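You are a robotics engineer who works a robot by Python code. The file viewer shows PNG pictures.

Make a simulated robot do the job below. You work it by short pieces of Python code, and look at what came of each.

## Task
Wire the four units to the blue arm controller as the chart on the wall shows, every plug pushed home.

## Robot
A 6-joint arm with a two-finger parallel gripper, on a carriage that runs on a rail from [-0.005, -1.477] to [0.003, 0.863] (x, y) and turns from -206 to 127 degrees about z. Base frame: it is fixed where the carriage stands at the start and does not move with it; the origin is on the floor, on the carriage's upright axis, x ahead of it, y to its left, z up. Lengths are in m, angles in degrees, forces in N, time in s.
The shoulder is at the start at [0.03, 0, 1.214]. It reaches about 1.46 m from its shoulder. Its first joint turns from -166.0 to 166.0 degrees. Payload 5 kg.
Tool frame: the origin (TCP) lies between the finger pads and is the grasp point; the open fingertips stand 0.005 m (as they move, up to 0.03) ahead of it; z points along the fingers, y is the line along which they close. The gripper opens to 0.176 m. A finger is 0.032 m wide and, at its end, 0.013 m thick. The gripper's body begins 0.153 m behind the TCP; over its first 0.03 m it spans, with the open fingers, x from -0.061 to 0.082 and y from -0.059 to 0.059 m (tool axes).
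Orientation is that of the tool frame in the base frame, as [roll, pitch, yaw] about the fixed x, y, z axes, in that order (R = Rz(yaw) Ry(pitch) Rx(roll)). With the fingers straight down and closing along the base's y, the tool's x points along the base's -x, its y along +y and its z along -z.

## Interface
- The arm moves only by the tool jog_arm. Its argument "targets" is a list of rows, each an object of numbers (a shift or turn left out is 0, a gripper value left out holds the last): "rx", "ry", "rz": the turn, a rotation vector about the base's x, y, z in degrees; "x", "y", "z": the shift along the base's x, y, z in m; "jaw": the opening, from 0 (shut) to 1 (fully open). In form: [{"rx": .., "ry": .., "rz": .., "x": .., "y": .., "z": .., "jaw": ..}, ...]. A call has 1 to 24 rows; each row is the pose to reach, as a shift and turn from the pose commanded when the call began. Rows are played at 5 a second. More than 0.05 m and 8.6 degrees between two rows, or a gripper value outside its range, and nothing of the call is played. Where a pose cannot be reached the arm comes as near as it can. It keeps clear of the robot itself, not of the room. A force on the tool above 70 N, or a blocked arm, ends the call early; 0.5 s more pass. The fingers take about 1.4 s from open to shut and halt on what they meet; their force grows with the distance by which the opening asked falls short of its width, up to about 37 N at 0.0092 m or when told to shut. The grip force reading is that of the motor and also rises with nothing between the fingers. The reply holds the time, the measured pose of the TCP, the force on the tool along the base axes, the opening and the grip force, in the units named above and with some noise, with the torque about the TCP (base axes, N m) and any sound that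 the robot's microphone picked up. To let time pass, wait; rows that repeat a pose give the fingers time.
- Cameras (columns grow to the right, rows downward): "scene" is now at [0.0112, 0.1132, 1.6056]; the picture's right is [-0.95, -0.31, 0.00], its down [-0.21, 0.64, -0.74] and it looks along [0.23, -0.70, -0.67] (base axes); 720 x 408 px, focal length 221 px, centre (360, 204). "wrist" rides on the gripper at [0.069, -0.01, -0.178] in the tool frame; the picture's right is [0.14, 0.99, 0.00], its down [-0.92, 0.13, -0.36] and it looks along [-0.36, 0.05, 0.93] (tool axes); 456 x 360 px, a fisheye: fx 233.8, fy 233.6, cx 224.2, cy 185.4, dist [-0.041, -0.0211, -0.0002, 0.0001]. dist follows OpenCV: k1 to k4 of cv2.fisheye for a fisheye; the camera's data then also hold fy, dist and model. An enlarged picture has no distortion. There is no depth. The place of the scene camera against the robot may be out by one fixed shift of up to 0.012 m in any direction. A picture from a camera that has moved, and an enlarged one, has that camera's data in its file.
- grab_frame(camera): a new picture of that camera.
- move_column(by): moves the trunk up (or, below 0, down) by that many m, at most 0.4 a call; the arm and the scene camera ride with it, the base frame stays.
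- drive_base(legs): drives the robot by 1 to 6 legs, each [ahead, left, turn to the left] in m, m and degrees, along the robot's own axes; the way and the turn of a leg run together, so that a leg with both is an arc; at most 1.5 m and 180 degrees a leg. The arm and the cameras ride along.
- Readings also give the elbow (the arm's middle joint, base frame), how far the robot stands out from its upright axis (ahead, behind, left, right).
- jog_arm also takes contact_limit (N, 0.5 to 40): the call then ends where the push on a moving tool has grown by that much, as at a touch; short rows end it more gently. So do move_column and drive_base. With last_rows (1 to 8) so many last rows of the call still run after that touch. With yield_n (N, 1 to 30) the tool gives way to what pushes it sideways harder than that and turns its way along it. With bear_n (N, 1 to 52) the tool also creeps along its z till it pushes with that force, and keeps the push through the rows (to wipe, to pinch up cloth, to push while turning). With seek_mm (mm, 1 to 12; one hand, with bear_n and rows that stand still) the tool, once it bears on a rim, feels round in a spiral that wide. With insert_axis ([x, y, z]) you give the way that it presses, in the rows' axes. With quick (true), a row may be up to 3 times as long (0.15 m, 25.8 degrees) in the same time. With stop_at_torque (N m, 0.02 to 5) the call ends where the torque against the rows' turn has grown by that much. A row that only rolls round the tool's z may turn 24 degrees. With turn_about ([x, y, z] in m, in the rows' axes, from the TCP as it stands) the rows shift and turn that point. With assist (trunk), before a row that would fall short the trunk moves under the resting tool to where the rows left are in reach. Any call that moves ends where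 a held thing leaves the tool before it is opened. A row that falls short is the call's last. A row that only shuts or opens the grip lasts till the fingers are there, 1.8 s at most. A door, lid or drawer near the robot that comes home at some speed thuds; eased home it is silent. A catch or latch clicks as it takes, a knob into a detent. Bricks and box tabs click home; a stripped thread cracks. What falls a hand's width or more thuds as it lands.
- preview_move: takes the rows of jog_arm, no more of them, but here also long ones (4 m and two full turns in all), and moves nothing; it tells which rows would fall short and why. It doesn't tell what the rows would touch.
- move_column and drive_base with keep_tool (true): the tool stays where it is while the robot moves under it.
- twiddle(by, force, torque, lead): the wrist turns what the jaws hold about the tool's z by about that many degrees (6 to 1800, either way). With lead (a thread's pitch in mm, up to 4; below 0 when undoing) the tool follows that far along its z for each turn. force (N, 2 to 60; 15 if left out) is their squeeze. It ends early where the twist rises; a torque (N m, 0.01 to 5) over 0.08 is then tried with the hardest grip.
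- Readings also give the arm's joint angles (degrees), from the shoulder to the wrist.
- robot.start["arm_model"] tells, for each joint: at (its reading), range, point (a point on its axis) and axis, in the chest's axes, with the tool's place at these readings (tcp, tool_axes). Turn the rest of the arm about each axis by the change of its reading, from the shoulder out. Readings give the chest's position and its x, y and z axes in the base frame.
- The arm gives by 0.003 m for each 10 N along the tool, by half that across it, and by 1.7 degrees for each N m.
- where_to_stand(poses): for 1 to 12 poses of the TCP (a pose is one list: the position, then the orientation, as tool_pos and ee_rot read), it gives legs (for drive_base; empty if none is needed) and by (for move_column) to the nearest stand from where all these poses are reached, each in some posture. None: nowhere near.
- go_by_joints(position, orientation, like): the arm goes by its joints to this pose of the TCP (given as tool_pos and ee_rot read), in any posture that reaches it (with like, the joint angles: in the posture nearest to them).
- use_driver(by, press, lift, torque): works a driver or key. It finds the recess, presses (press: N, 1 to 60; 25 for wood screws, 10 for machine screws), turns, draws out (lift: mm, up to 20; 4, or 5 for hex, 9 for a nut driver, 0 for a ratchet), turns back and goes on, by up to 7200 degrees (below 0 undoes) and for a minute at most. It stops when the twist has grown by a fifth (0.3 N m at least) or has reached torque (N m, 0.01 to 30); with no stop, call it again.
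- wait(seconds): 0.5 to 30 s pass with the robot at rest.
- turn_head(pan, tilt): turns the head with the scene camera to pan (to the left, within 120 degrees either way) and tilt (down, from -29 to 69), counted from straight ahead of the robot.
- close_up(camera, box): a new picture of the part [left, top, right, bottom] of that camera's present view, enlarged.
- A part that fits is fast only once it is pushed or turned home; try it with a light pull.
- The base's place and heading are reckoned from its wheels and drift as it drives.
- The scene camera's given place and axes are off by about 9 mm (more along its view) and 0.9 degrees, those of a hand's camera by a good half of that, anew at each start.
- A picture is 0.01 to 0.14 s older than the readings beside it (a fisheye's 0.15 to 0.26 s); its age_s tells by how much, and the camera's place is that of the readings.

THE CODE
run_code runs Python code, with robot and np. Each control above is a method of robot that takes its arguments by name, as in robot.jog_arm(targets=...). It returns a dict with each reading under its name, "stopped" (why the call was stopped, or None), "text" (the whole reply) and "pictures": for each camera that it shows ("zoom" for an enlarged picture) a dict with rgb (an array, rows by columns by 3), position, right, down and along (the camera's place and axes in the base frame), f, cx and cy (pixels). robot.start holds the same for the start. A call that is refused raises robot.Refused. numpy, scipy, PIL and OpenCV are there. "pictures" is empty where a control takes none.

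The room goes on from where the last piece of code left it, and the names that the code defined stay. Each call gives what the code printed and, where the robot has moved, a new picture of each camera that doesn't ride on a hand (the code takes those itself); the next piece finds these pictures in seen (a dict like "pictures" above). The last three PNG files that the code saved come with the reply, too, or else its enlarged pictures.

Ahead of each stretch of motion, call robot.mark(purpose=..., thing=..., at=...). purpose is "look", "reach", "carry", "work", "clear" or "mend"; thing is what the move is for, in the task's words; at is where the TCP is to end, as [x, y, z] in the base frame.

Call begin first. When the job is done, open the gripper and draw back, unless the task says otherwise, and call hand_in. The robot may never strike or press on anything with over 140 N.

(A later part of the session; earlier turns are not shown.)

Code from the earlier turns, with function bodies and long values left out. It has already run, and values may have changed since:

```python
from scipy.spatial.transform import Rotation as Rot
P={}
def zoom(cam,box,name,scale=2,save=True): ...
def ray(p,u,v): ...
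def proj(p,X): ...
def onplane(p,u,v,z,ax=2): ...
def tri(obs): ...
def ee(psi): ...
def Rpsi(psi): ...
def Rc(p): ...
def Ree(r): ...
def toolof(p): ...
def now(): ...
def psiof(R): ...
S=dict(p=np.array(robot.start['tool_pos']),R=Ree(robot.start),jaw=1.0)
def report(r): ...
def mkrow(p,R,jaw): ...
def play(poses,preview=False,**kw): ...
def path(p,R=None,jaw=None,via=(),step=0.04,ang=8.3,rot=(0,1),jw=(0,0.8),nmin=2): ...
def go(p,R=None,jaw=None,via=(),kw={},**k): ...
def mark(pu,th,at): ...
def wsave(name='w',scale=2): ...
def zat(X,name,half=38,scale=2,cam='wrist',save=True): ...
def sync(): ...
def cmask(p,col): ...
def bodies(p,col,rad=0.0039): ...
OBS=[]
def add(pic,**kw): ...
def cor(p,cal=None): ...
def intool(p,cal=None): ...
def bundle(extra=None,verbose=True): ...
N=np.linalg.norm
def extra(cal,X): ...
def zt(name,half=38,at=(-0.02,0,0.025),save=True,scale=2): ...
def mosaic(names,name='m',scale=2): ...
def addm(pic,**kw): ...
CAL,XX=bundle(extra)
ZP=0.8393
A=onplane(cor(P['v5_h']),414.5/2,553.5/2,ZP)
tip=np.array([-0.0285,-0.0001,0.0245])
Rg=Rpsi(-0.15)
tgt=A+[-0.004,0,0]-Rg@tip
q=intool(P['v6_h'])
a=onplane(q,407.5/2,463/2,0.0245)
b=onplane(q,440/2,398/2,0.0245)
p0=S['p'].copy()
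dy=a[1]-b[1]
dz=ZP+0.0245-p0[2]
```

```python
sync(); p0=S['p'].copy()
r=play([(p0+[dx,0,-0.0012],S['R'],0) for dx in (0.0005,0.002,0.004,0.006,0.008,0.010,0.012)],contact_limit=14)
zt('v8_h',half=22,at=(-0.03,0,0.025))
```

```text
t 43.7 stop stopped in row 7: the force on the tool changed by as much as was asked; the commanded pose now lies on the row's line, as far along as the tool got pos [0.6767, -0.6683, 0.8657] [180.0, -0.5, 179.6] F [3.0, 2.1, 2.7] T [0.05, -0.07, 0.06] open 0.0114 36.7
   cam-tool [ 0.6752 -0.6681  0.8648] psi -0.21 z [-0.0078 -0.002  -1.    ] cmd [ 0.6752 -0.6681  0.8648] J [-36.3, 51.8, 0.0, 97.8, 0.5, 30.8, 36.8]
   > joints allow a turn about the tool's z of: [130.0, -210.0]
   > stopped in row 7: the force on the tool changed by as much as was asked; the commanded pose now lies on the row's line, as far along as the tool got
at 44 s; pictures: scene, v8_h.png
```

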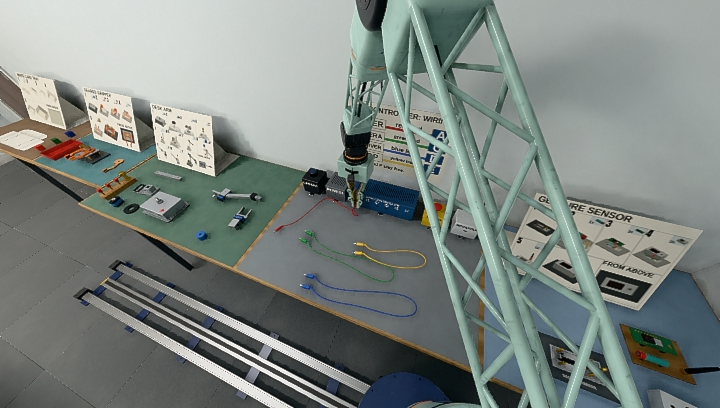

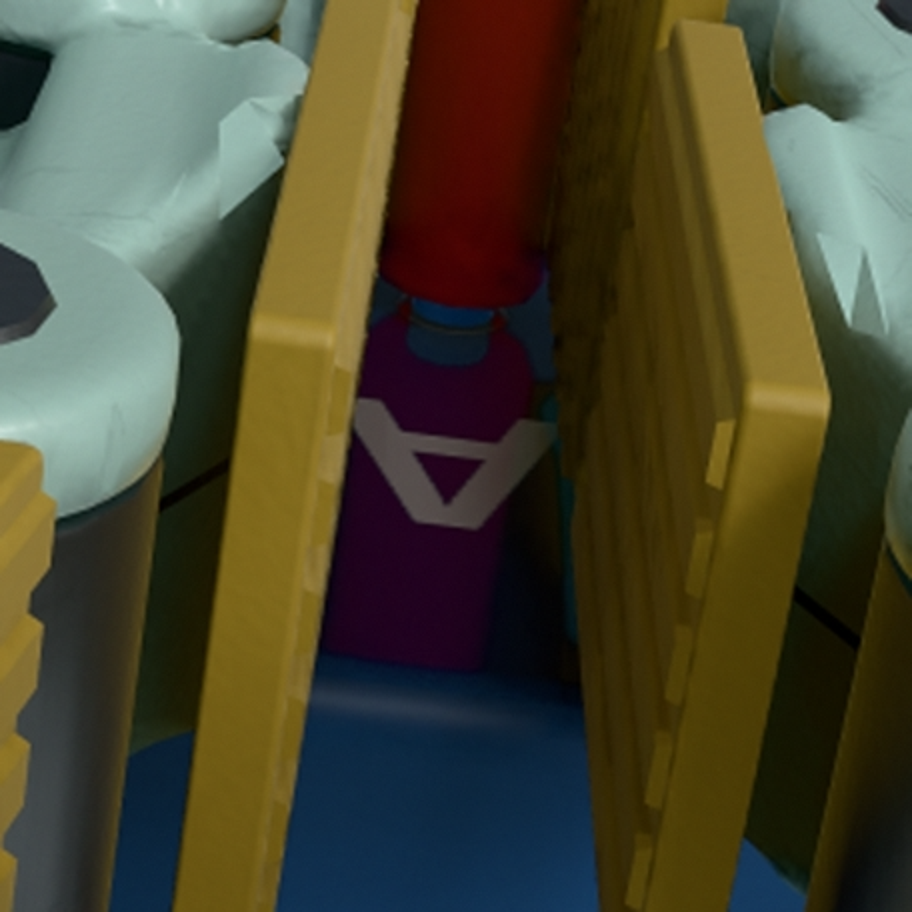

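```python
sync(); p0=S['p'].copy()
r=play([(p0+[dx,0.0003,0.0006],S['R'],0) for dx in (0.003,0.005,0.007,0.009,0.0105,0.012)],contact_limit=30)
zt('v9_h',half=22,at=(-0.03,0,0.025))
```

```text
t 45.0 stop None pos [0.6779, -0.6681, 0.8654] [179.8, -1.2, 179.9] F [-20.9, 6.3, 8.3] T [0.08, 0.42, 0.13] open 0.0114 36.5
   cam-tool [ 0.6805 -0.6693  0.8649] psi 0.07 z [-0.017   0.0003 -0.9999] cmd [ 0.6872 -0.6678  0.8654] J [-35.9, 52.1, 0.0, 96.9, 1.5, 31.9, 35.3]
   > joints allow a turn about the tool's z of: [130.0, -210.0]
   > heard: snap
at 45 s; pictures: scene, v9_h.png
```

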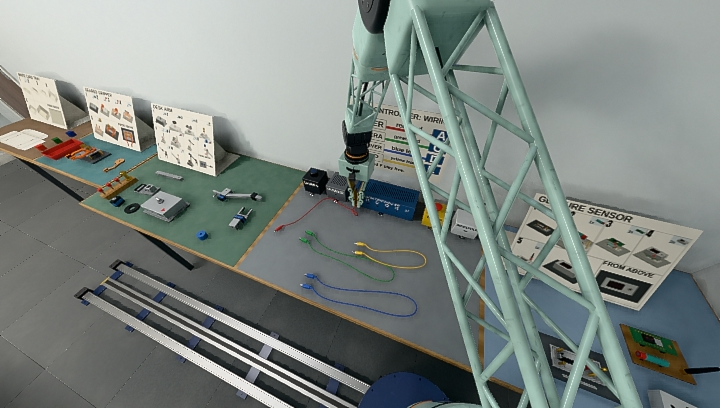

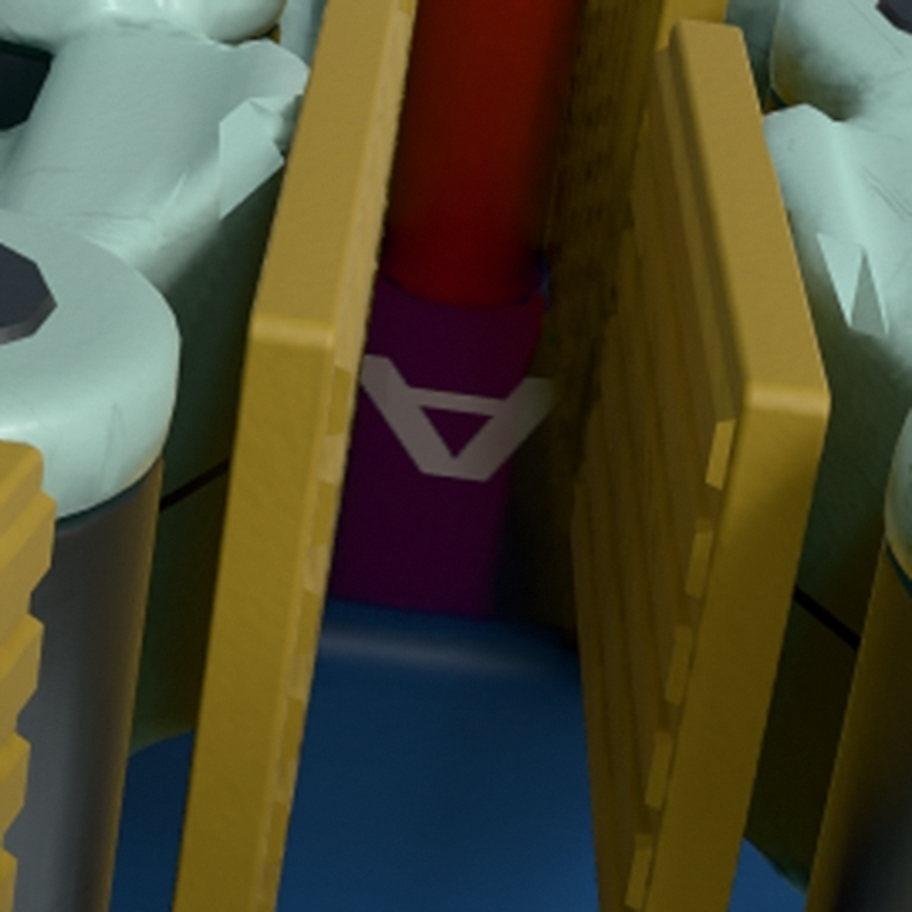

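```python
p0=S['p'].copy(); mark('work','red lead',p0+[-0.009,0,0])
r=play([(p0+[dx,0,0],S['R'],0) for dx in (-0.005,-0.009)])
zt('v10_h',half=22,at=(-0.03,0,0.025))
```

```text
t 45.7 stop None pos [0.6774, -0.6681, 0.865] [179.8, -0.2, 179.7] F [-0.6, 4.1, 3.8] T [0.17, -0.17, 0.09] open 0.012 36.0
   cam-tool [ 0.6785 -0.6685  0.8645] psi -0.12 z [ 0.0001  0.0028 -1.    ] cmd [ 0.6782 -0.6678  0.8654] J [-36.2, 51.8, 0.0, 97.9, 0.6, 30.3, 36.5]
   > joints allow a turn about the tool's z of: [130.0, -210.0]
at 46 s; pictures: scene, v10_h.png
```

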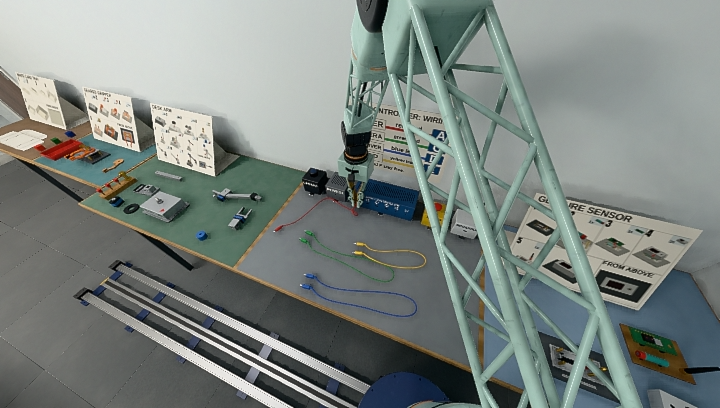

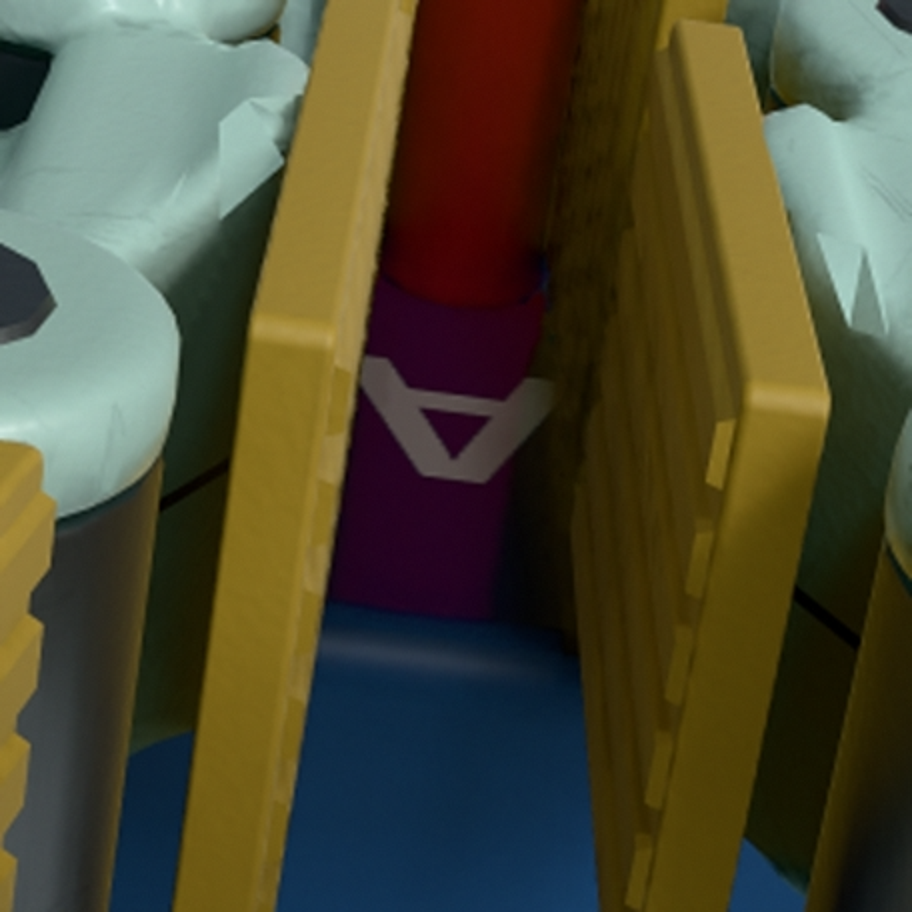

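```python
r=play([(S['p']+[-0.002,0.0008,0.0008],S['R'],0)])
zt('v11_h',half=22,at=(-0.03,0,0.025))
```

```text
t 46.2 stop None pos [0.6786, -0.6685, 0.8644] [179.8, -0.1, 179.7] F [5.0, -0.1, 3.2] T [-0.01, -0.08, 0.02] open 0.0117 35.9
   cam-tool [ 0.6785 -0.6684  0.8645] psi -0.18 z [ 0.0007  0.0016 -1.    ] cmd [ 0.6762 -0.667   0.8662] J [-36.3, 51.8, 0.0, 97.9, 0.4, 30.3, 36.8]
   > joints allow a turn about the tool's z of: [130.0, -210.0]
at 46 s; pictures: scene, v11_h.png
```

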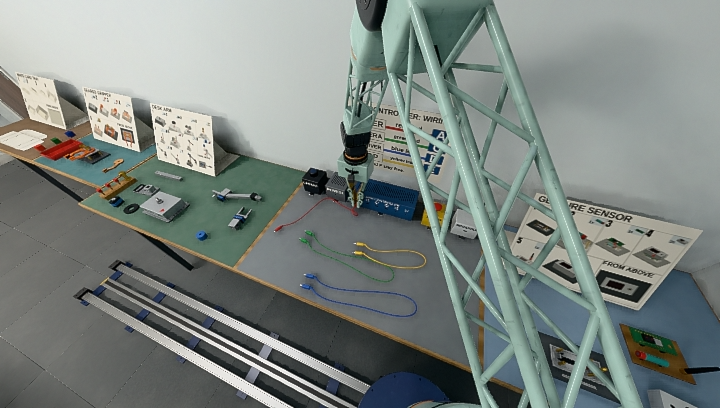

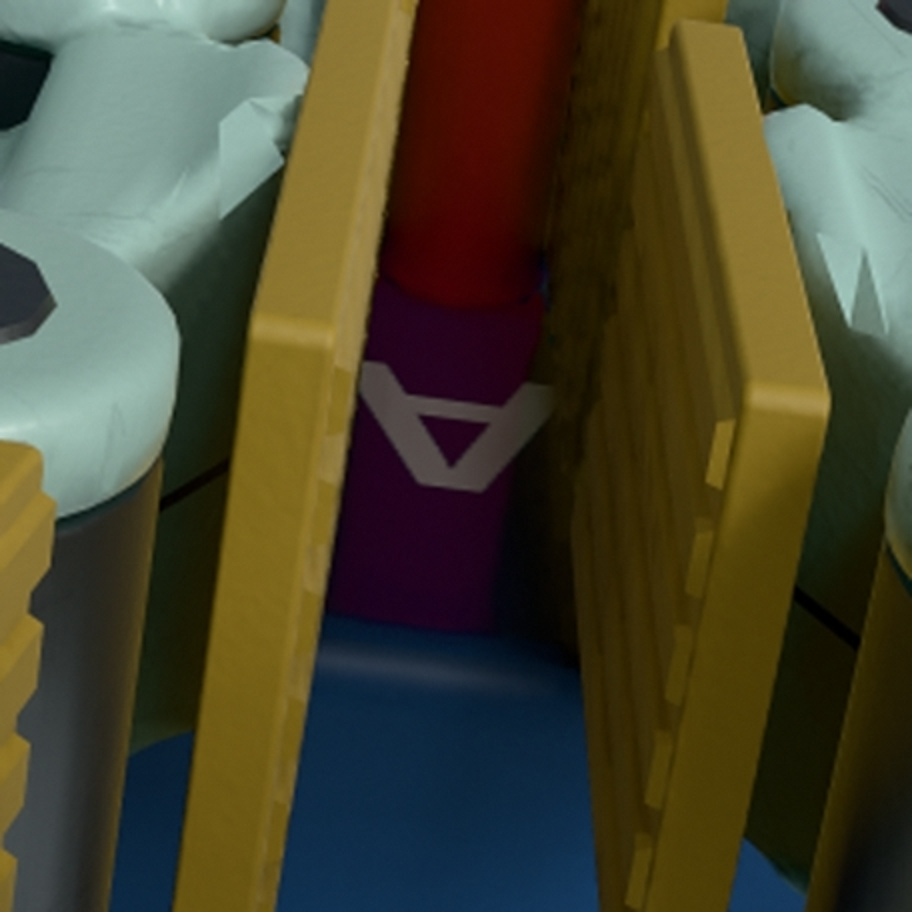

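```python
def leave(thing,nxt,tgt,psi,jaw0,jaw1,lift=0.11,high=0.07):
    p0=S['p'].copy()
    mark('clear',thing,p0+[-0.002,0,0.02])
    play([(p0,S['R'],jaw0/0.176),(p0+[-0.0005,0,0.006],S['R'],jaw0/0.176),(p0+[-0.002,0,0.02],S['R'],jaw0/0.176)])
    zat(p0+[0.015,0,-0.024],'left',half=30,save=False)
    mark('reach',nxt,tgt); tgt=np.array(tgt,float)
    go(tgt,Rpsi(psi),jaw=jaw1/0.176,via=[p0+[-0.03,0,lift],tgt+[0,0,high]],rot=(0.1,0.97))
leave('red lead','red lead',[0.4624,-0.396,0.86],158.2,0.025,0.025)
zt('v12_h',half=38,at=(-0.01,0,0.05),save=False); mosaic(['left','v12_h'])
```

```text
t 48.0 stop None pos [0.6716, -0.6684, 0.8839] [179.9, -0.2, 179.7] F [-0.5, -0.7, -0.3] T [0.0, 0.01, 0.03] open 0.025 0.1
   cam-tool [ 0.6725 -0.6678  0.8835] psi -0.27 z [-0.0012  0.0013 -1.    ] cmd [ 0.6742 -0.667   0.8862] J [-36.5, 50.2, 0.0, 98.5, 0.3, 31.4, 37.2]
   > joints allow a turn about the tool's z of: [130.0, -210.0]
t 52.9 stop None pos [0.4609, -0.3975, 0.8579] [179.8, 0.1, -22.0] F [0.4, 0.3, -0.1] T [0.0, 0.04, 0.03] open 0.025 0.1
   cam-tool [ 0.46   -0.3979  0.8572] psi 158.03 z [-0.0043 -0.0008 -1.    ] cmd [ 0.4624 -0.396   0.86  ] J [-59.7, 55.8, 0.0, 87.9, 0.0, 36.6, -97.8]
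   > joints allow a turn about the tool's z of: [270.0, -70.0]
at 53 s; pictures: scene, m.png
```

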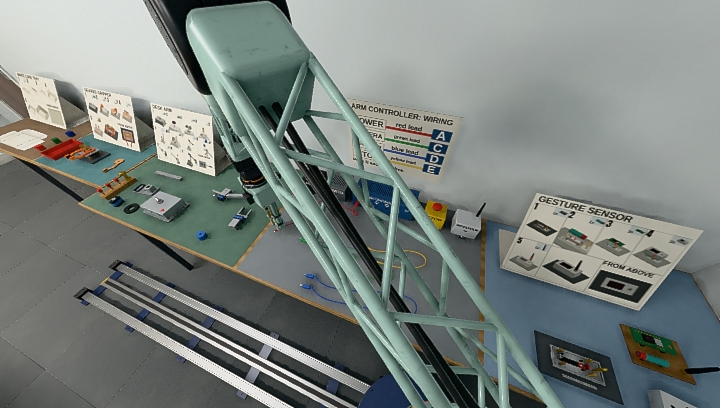

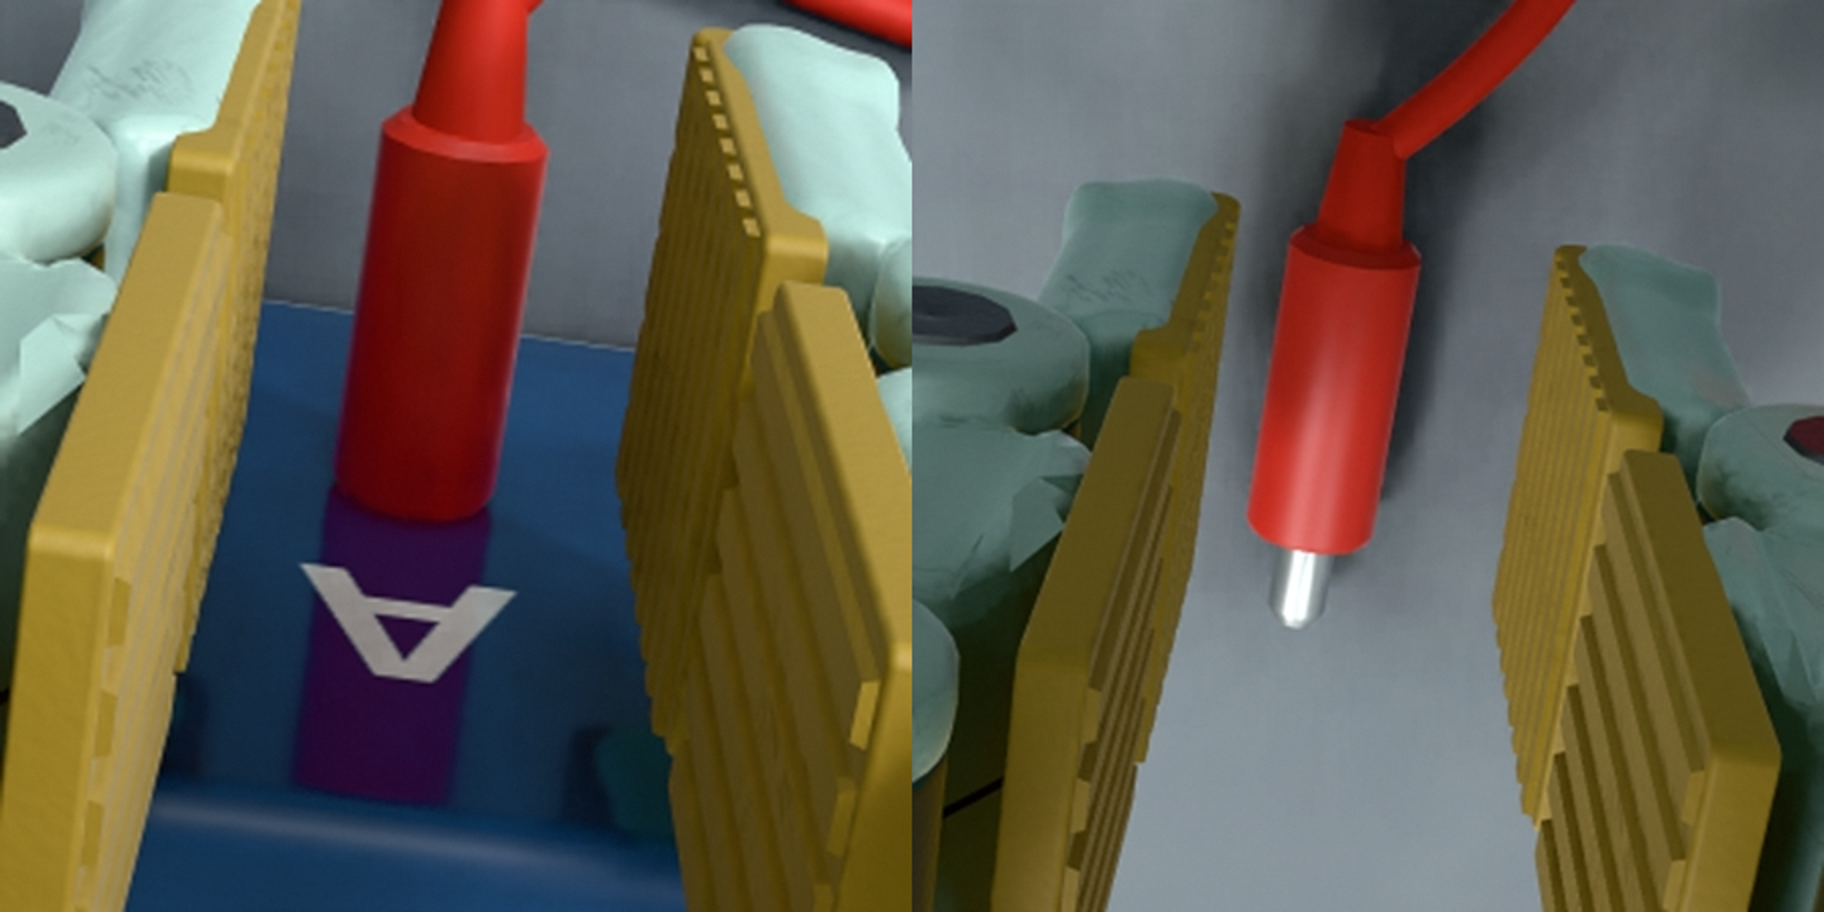

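```python
def plugpose(pic,shL,shR,bL,bR,z,back=0.021):
    q=cor(P[pic]); f=lambda a:onplane(q,(a[0]%912)/2,(a[1]%912)/2,z)
    s=(f(shL)+f(shR))/2; b=(f(bL)+f(bR))/2; d=(s-b)/N(s-b)
    psi=np.degrees(np.arctan2(d[1],d[0])); print('shoulder',s,'psi',psi,'len',N(s-b),'w',N(f(shL)-f(shR)),N(f(bL)-f(bR)))
    return s-back*d,psi
def grasp(thing,g,psi,z=0.8328):
    sync(); g=np.array([g[0],g[1],z]); mark('reach',thing,g)
    q=path(g,Rpsi(psi),via=[g+[0,0,0.6*(S['p'][2]-z)]],step=0.012,rot=(0,0.5))
    r=play(q)
    if abs(r['contact_force'][2])>4: print('touch'); return r
    return play([(g,Rpsi(psi),0.0)])
g,psi=plugpose('v12_h',(1248,522),(1375,535),(1290,240),(1421,256),0.8077)
grasp('red lead',g,psi)
zt('h2')
```

```text
shoulder [ 0.4433 -0.3881  0.8077] psi 157.5066016074774 len 0.02674613450946923 w 0.011657676116623097 0.01158309183057358
t 54.0 stop None pos [0.464, -0.3956, 0.8329] [-180.0, -0.2, -22.3] F [-0.2, 0.3, -0.1] T [0.03, -0.03, -0.02] open 0.025 0.0
   cam-tool [ 0.4621 -0.3965  0.8342] psi 157.98 z [-0.0003 -0.0001 -1.    ] cmd [ 0.4627 -0.3961  0.8328] J [-59.7, 57.4, 0.0, 87.6, -0.3, 34.9, -97.3]
   > joints allow a turn about the tool's z of: [270.0, -70.0]
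t 54.7 stop None pos [0.4638, -0.3978, 0.8333] [-180.0, -0.2, -22.3] F [-1.2, -0.2, -0.3] T [-0.02, -0.04, -0.01] open 0.0115 36.6
   cam-tool [ 0.4639 -0.395   0.8325] psi 157.92 z [ 0.0007  0.002  -1.    ] cmd [ 0.4627 -0.3961  0.8328] J [-59.6, 57.5, 0.0, 87.6, -0.3, 34.9, -97.3]
   > mean force: [0.43, -0.06, 0.31]
   > joints allow a turn about the tool's z of: [270.0, -70.0]
at 55 s; pictures: scene, h2.png
```

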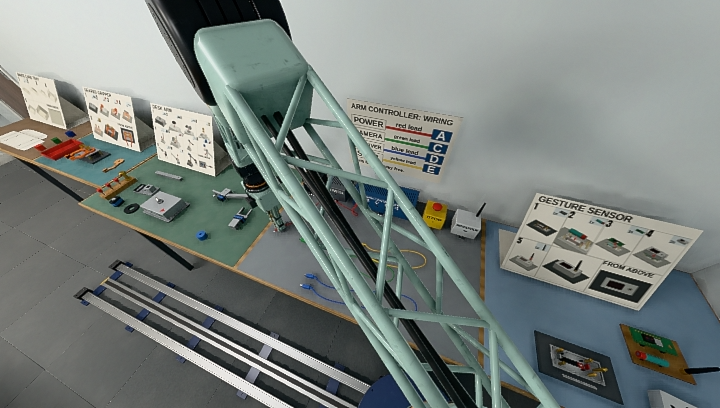

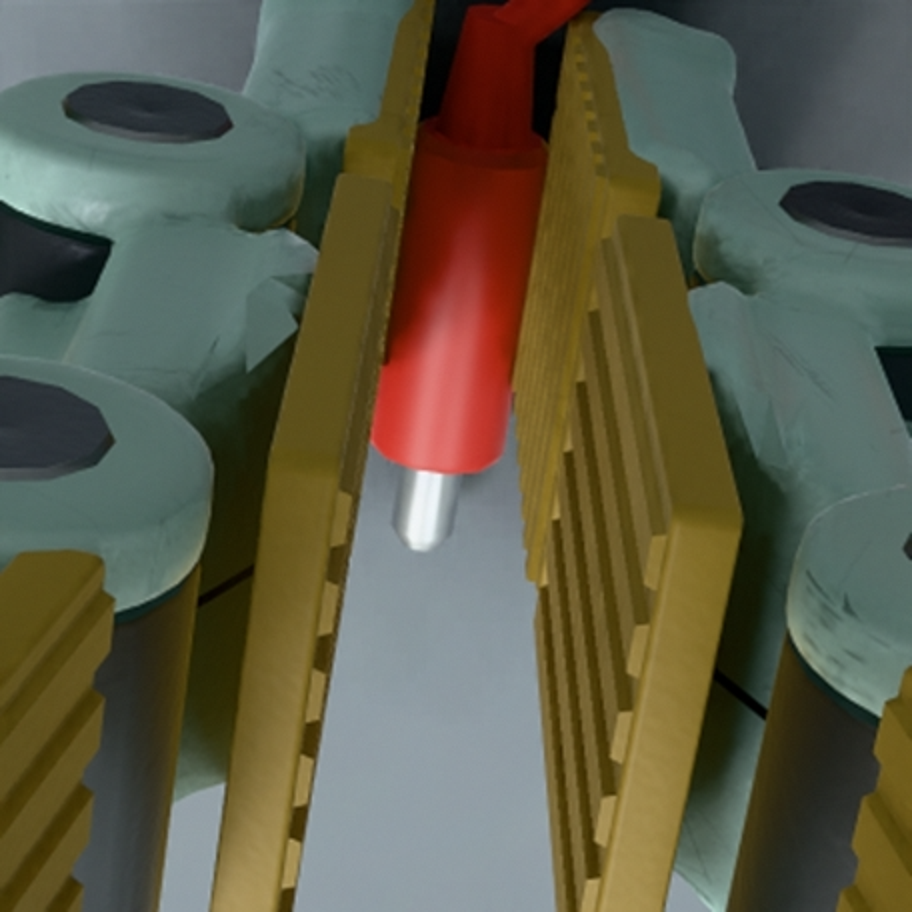

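```python
DEV=[]
def play(poses,preview=False,**kw):
    rows=[mkrow(*q) for q in poses]
    if preview: print(robot.preview_move(targets=rows)['text']); return
    r=robot.jog_arm(targets=rows,**kw)
    m=(now()[0]+np.array(r['tool_pos']))/2
    if r['stopped'] or 'bear_n' in kw or 'yield_n' in kw:
        pts=np.array([S['p']]+[q[0] for q in poses]); t=np.linspace(0,len(pts)-1,500)
        line=np.array([np.interp(t,np.arange(len(pts)),pts[:,k]) for k in range(3)]).T; i=np.argmin(N(line-m,axis=1))
        if 'bear_n' in kw or 'yield_n' in kw or N(line[i]-m)>0.004: S['p'],S['R']=m,now()[1]
        else: S['p'],S['R']=line[i],poses[max(0,int(round(t[i]))-1)][1]
        S['jaw']=poses[-1][2]; DEV.clear()
    else: S['p'],S['R'],S['jaw']=np.array(poses[-1][0]),poses[-1][1],poses[-1][2]
    if N(r['contact_force'])<2.5: DEV.append(np.r_[m-S['p'],Rot.from_matrix(Ree(r)@S['R'].T).as_rotvec(degrees=True)])
    report(r); return r
def resync():
    if DEV:
        d=np.mean(DEV[-6:],0); print('resync',d); S['p']=S['p']+d[:3]; S['R']=Rot.from_rotvec(d[3:],degrees=True).as_matrix()@S['R']
        for i in range(len(DEV)): DEV[i]=DEV[i]-d
q=intool(P['h2']); tip=onplane(q,421/2,547/2,0.025); print(tip,onplane(q,439/2,447/2,0.025))
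PW=np.array([0.6982,-0.5526,0.84]); zg=S['p'][2]
tgt=np.array([PW[0]+tip[0]-0.006,PW[1],zg+0.032])
mark('carry','red lead',tgt)
go(tgt,Rg,via=[S['p']+[0,0,0.09],tgt+[-0.08,0.01,0.03],tgt+[-0.05,0,0.0]],rot=(0.06,0.88))
zt('v13_h',half=22,at=(-0.03,0,0.025)); wsave('v13')
```

```text
[-0.0314 -0.0004  0.025 ] [-0.022  -0.0002  0.025 ]
t 56.2 stop stopped in row 6: the held thing left the tool; the commanded pose is now the measured one pos [0.4845, -0.4212, 0.8805] [-179.7, 0.2, -55.1] F [0.9, -0.6, 0.3] T [0.08, 0.03, 0.0] open 0.0 25.3
   cam-tool [ 0.4855 -0.4219  0.8806] psi 124.93 z [ 0.001   0.0083 -1.    ] cmd [ 0.4845 -0.4223  0.8795] J [-57.5, 53.5, 0.0, 89.9, 0.0, 36.2, -66.7]
   > joints allow a turn about the tool's z of: [240.0, -100.0]
   > stopped in row 6: the held thing left the tool; the commanded pose is now the measured one
at 56 s; pictures: scene, v13_h.png, v13.png
```

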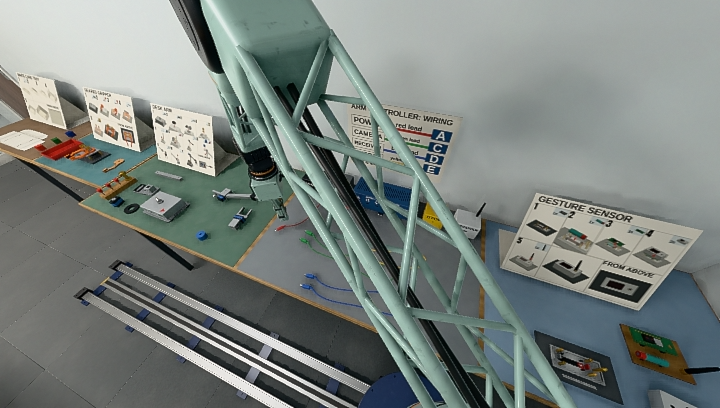

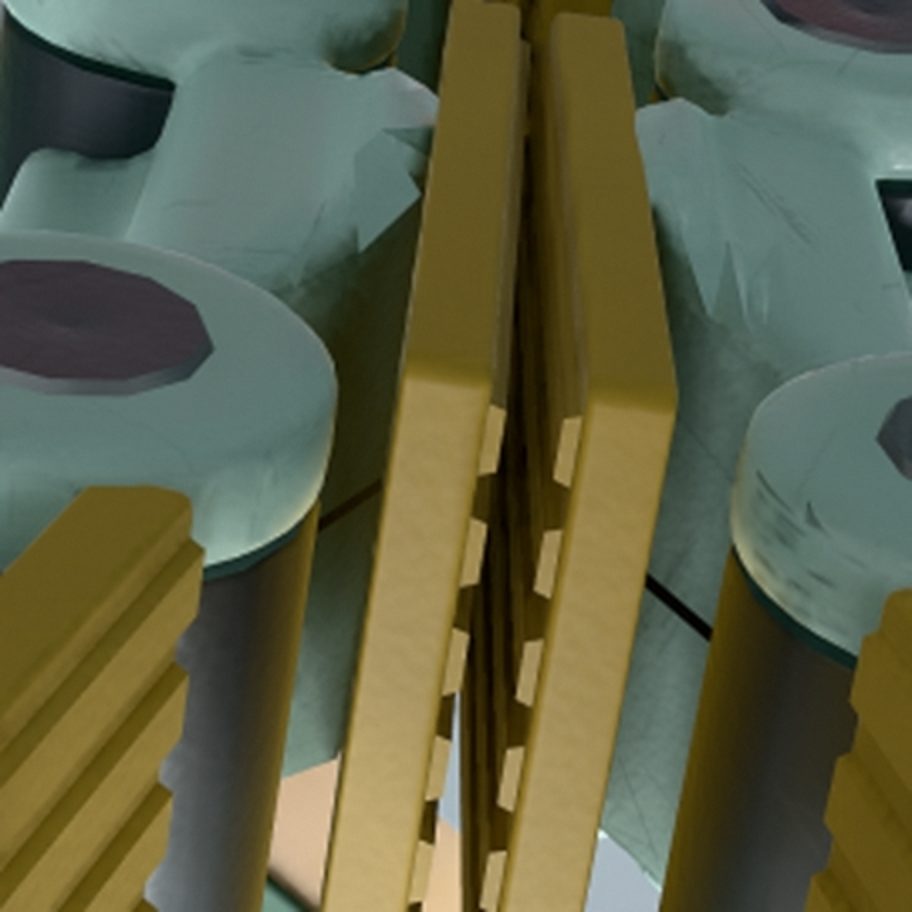

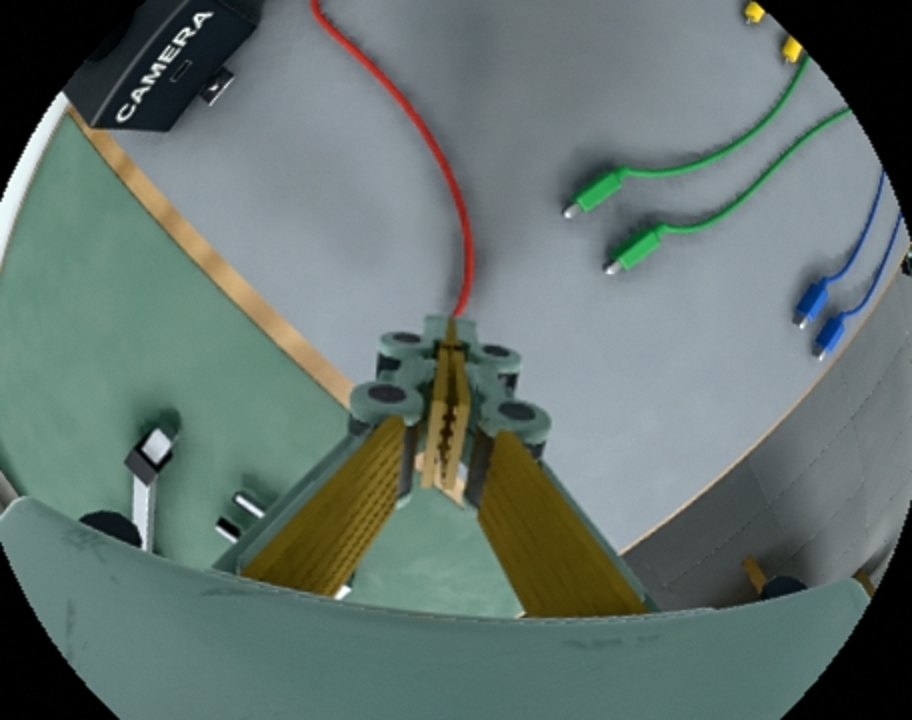

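```python
zat([0.465,-0.405,0.825],'sc',half=24,cam='scene')
zat([0.46,-0.395,0.81],'v13_p',half=30,save=False)
mosaic(['h1','h2','v13_p','v4_red'])
q=intool(P['f3'])
for n,(u,v) in dict(Rn=(567,258),Rf=(524,497),Ln=(353,226),Lf=(322,470)).items(): print(n,onplane(q,u/2,v/2,0.0298))
```

```text
Rn [0.0153 0.0126 0.0298]
Rf [-0.0158  0.0124  0.0298]
Ln [ 0.0155 -0.0131  0.0298]
Lf [-0.0159 -0.013   0.0298]
at 56 s; pictures: sc.png, m.png
```

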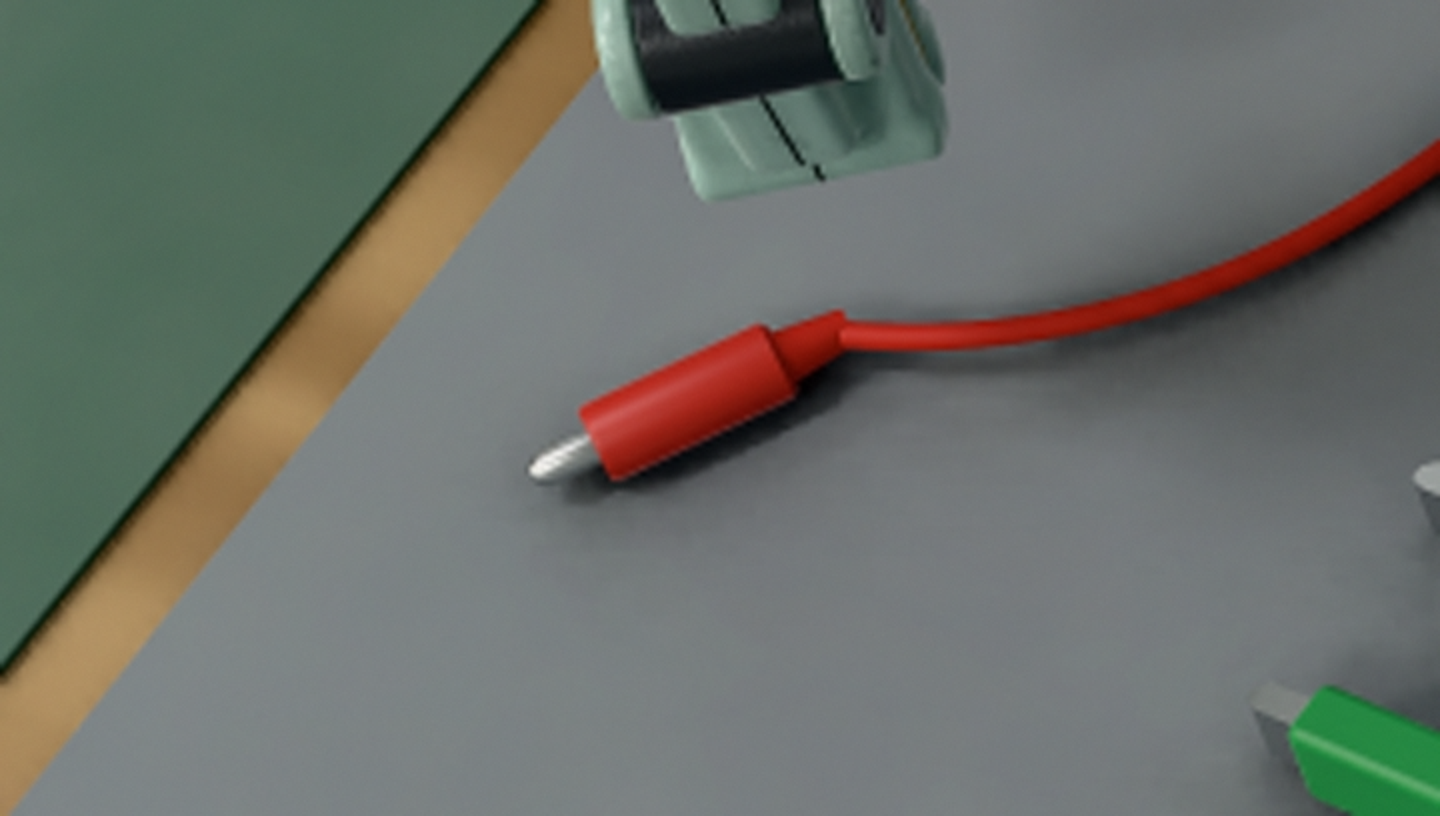

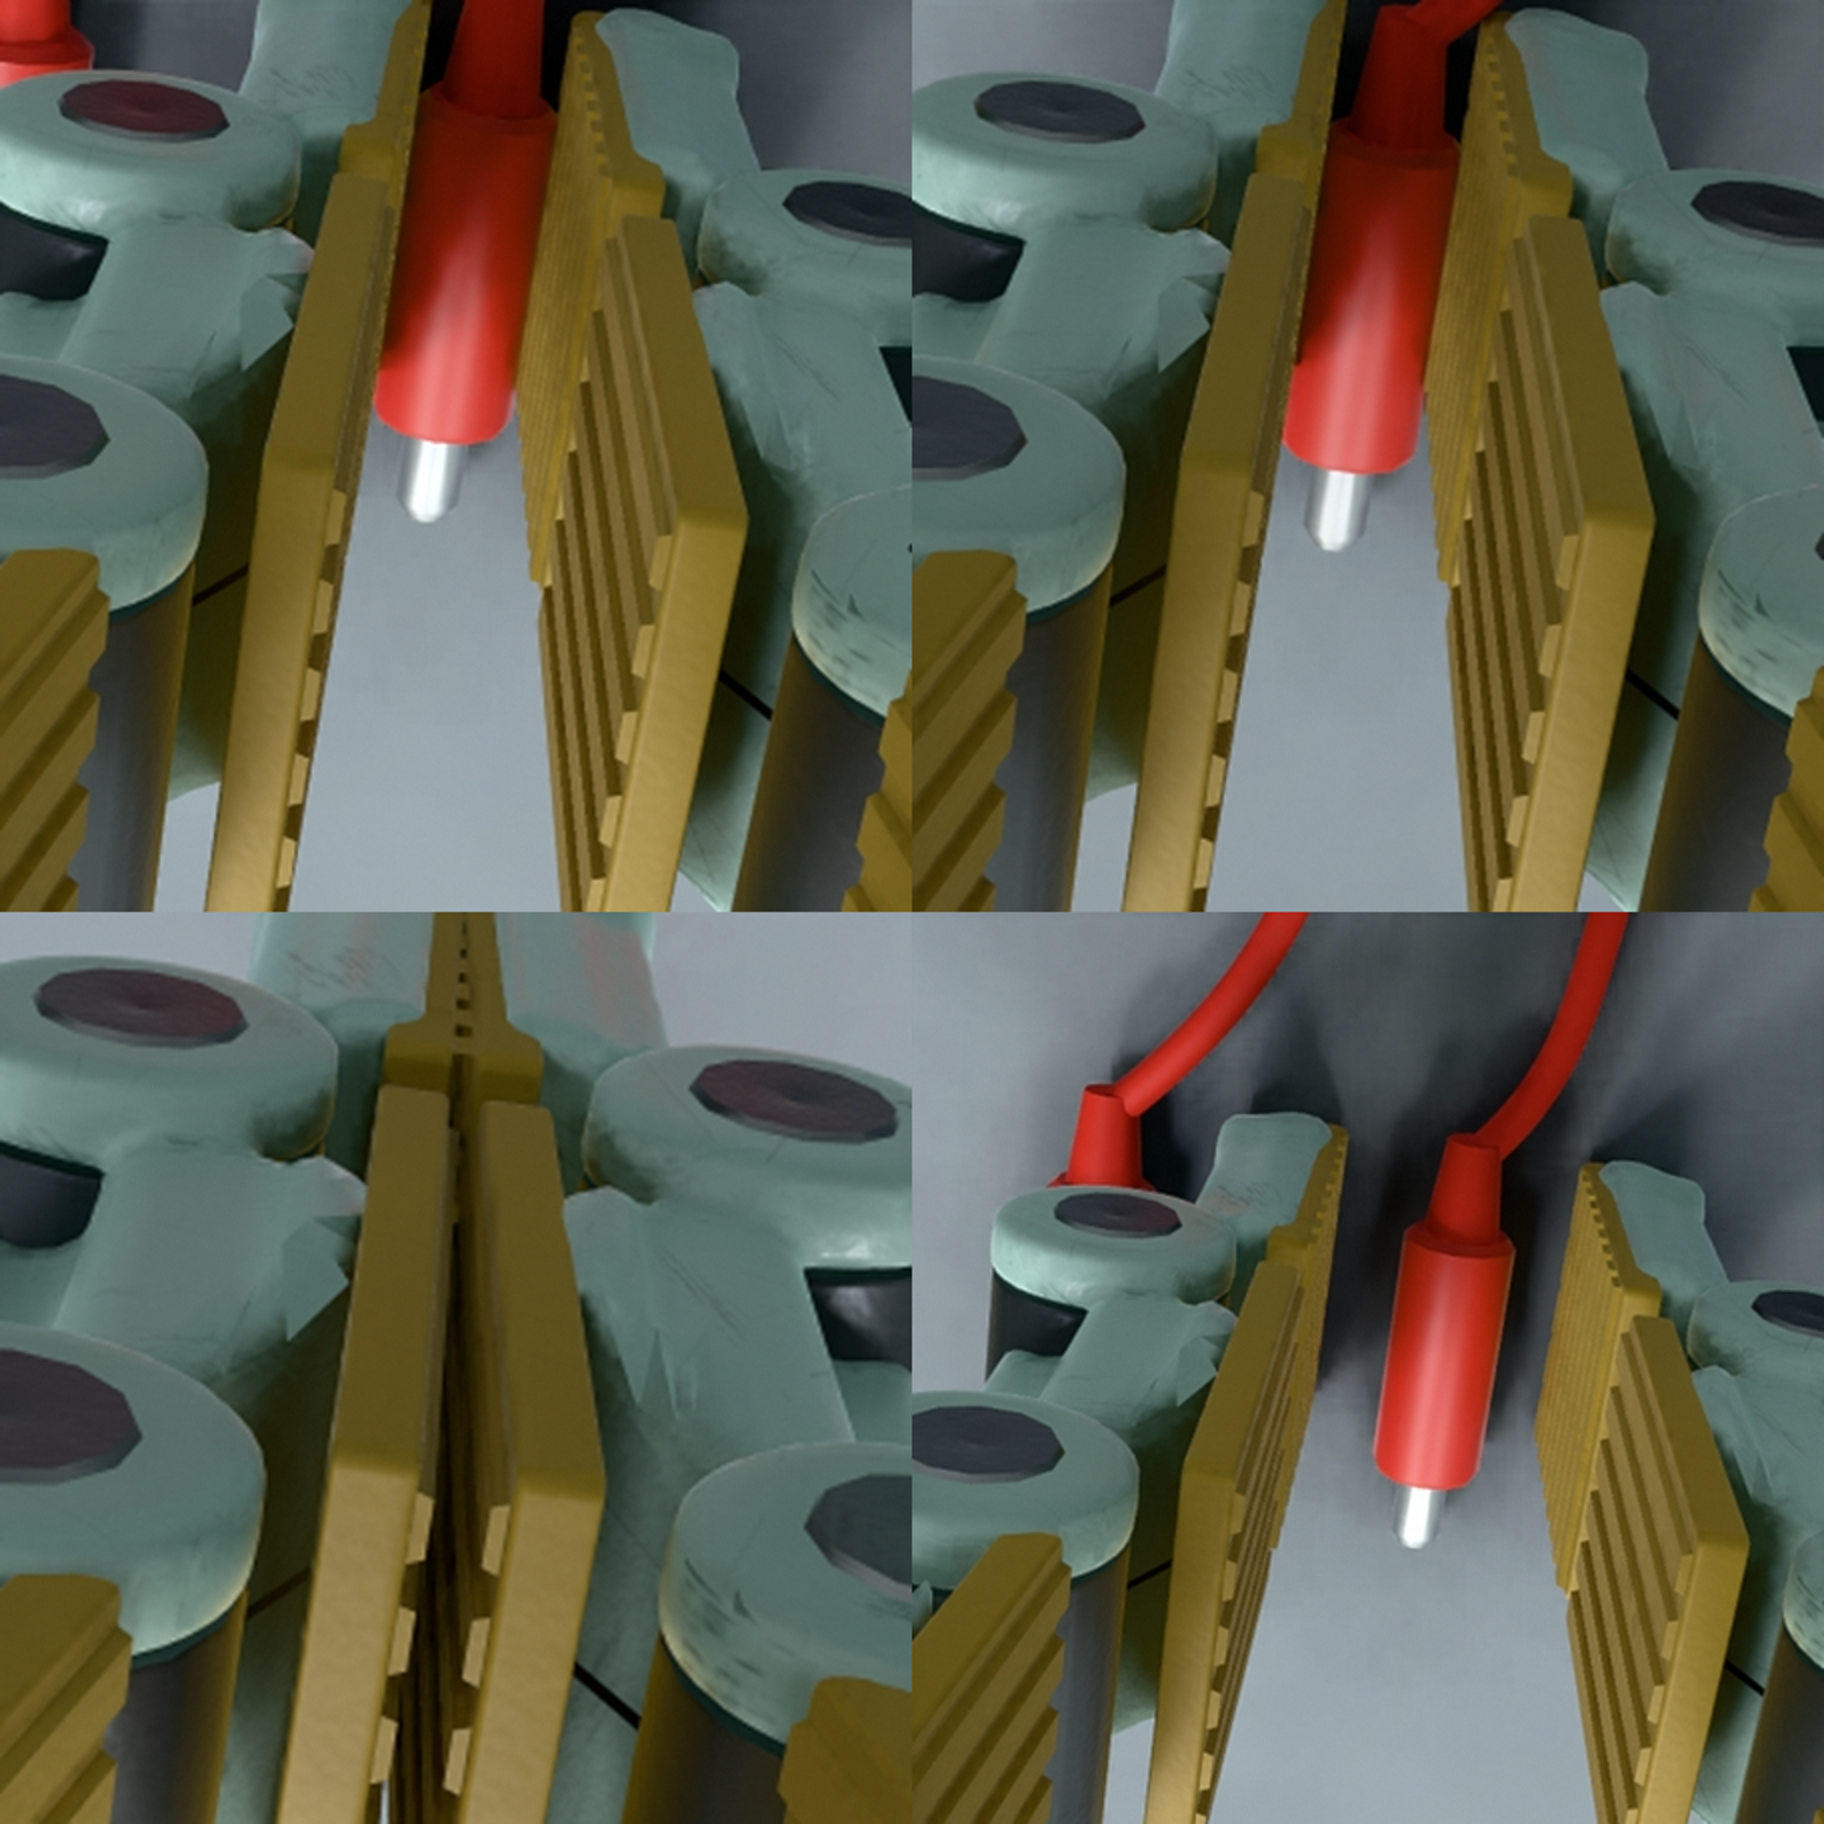

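```python
off=np.mean([XX['r1t']-onplane(P['sc_red'],572/2,386/2,0.808),XX['r2t']-onplane(P['sc_red'],412/2,219/2,0.808)],0); off[2]=0; print(off)
a=onplane(P['sc'],530/2,471/2,0.808)+off; b=onplane(P['sc'],847/2,328/2,0.808)+off; d=(a-b)/N(a-b); psi=np.degrees(np.arctan2(d[1],d[0])); print(a,b,psi)
g=a-0.028*d; g[2]=0.858
S['p']=np.array([0.485,-0.4215,0.8805]); S['R']=Rot.from_euler('xyz',[-179.7,0.2,-55.1],degrees=True).as_matrix(); DEV.clear()
mark('mend','red lead',g)
go(g,Rpsi(psi),jaw=0.025/0.176,step=0.012)
zt('v14_h',half=38,at=(-0.01,0,0.05))
```

```text
[-0.0131 -0.0106  0.    ]
[ 0.4419 -0.3849  0.808 ] [ 0.4798 -0.4133  0.808 ] 143.1918396561631
t 57.7 stop None pos [0.4636, -0.404, 0.8578] [179.9, -0.2, -36.9] F [1.7, 0.7, -0.2] T [-0.02, 0.01, -0.03] open 0.026 0.0
   cam-tool [ 0.463  -0.4029  0.8582] psi 143.22 z [-0.0002 -0.003  -1.    ] cmd [ 0.4643 -0.4017  0.858 ] J [-59.4, 55.5, 0.0, 88.4, -0.4, 36.2, -82.8]
   > joints allow a turn about the tool's z of: [250.0, -90.0]
at 58 s; pictures: scene, v14_h.png
```

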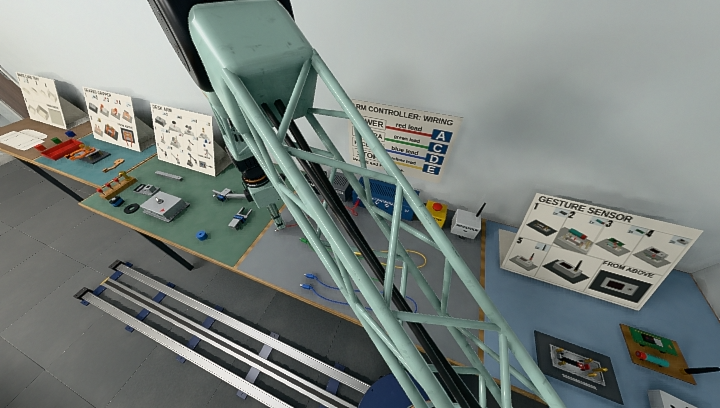

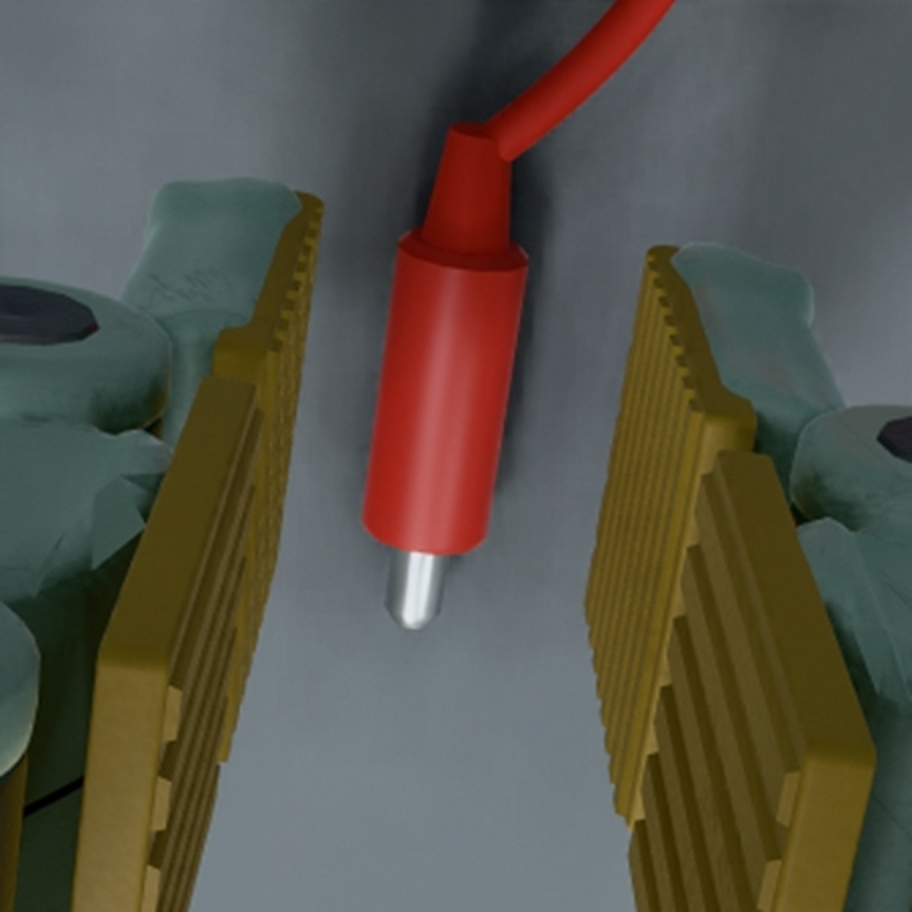

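```python
def plugpose(pic,shL,shR,bL,bR,z,back=0.019):
    q=intool(P[pic]); f=lambda a:S['p']+S['R']@onplane(q,(a[0]%912)/2,(a[1]%912)/2,S['p'][2]-z)
    s=(f(shL)+f(shR))/2; b=(f(bL)+f(bR))/2; d=(s-b)/N(s-b)
    psi=np.degrees(np.arctan2(d[1],d[0])); print('shoulder',s,'psi',psi,'len',N(s-b),'w',N(f(shL)-f(shR)),N(f(bL)-f(bR)),'shift',s-back*d-S['p'])
    return s-back*d,psi
def down(thing,g,psi,purpose='reach',jaw=None):
    g=np.array([g[0],g[1],0.8355]); mark(purpose,thing,[g[0],g[1],0.832])
    r=play(path(g,Rpsi(psi),jaw=jaw,via=[g+[0,0,0.6*(S['p'][2]-g[2])]],step=0.012,rot=(0,0.5)))
    if r['contact_force'][2]>3: print('touch'); return r
    return play([(g-[0,0,dz],S['R'],S['jaw']) for dz in (0.002,0.004,0.0055,0.007,0.0085)],contact_limit=3)
g,psi=plugpose('v14_h',(363,523),(490,536),(399,243),(529,259),0.8077)
down('red lead',g,psi,'mend')
zt('h3a',save=False)
play([(S['p'],S['R'],0.1),(S['p'],S['R'],0.0)])
zt('h3',save=False); mosaic(['h3a','h3'])
```

```text
shoulder [ 0.4494 -0.3899  0.8077] psi 144.02943054787593 len 0.026537426540780572 w 0.011700860336298474 0.011545939632881152 shift [ 0.0005  0.0006 -0.0503]
t 58.7 stop None pos [0.4648, -0.4009, 0.8356] [-179.9, 0.0, -36.0] F [0.1, -0.5, -1.3] T [0.02, 0.02, 0.0] open 0.026 0.0
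   cam-tool [ 0.464  -0.4008  0.836 ] psi 143.97 z [-0.0016  0.0009 -1.    ] cmd [ 0.4648 -0.4011  0.8355] J [-59.4, 57.0, 0.0, 88.3, -0.1, 34.7, -83.8]
   > joints allow a turn about the tool's z of: [250.0, -90.0]
t 60.2 stop stopped in row 5: the force on the tool changed by as much as was asked; the commanded pose now lies on the row's line, as far along as the tool got pos [0.4646, -0.4012, 0.8311] [180.0, 0.0, -36.0] F [0.0, 0.7, -0.4] T [0.0, 0.04, -0.02] open 0.0229 0.0
   cam-tool [ 0.4646 -0.4003  0.8315] psi 144.00 z [-0.0015 -0.     -1.    ] cmd [ 0.4648 -0.4011  0.8313] J [-59.4, 57.4, 0.0, 88.2, -0.1, 34.5, -83.9]
   > joints allow a turn about the tool's z of: [250.0, -90.0]
   > stopped in row 5: the force on the tool changed by as much as was asked; the commanded pose now lies on the row's line, as far along as the tool got
t 60.9 stop None pos [0.4646, -0.4012, 0.831] [180.0, 0.0, -36.0] F [0.3, 0.5, 0.1] T [0.0, -0.02, 0.0] open 0.0114 36.7
   cam-tool [ 0.4648 -0.4004  0.8314] psi 143.99 z [-0.0014  0.     -1.    ] cmd [ 0.4648 -0.4011  0.8313] J [-59.4, 57.4, 0.0, 88.2, -0.1, 34.5, -83.9]
   > mean force: [0.04, 0.24, 0.31]
   > joints allow a turn about the tool's z of: [250.0, -90.0]
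at 61 s; pictures: scene, m.png
```

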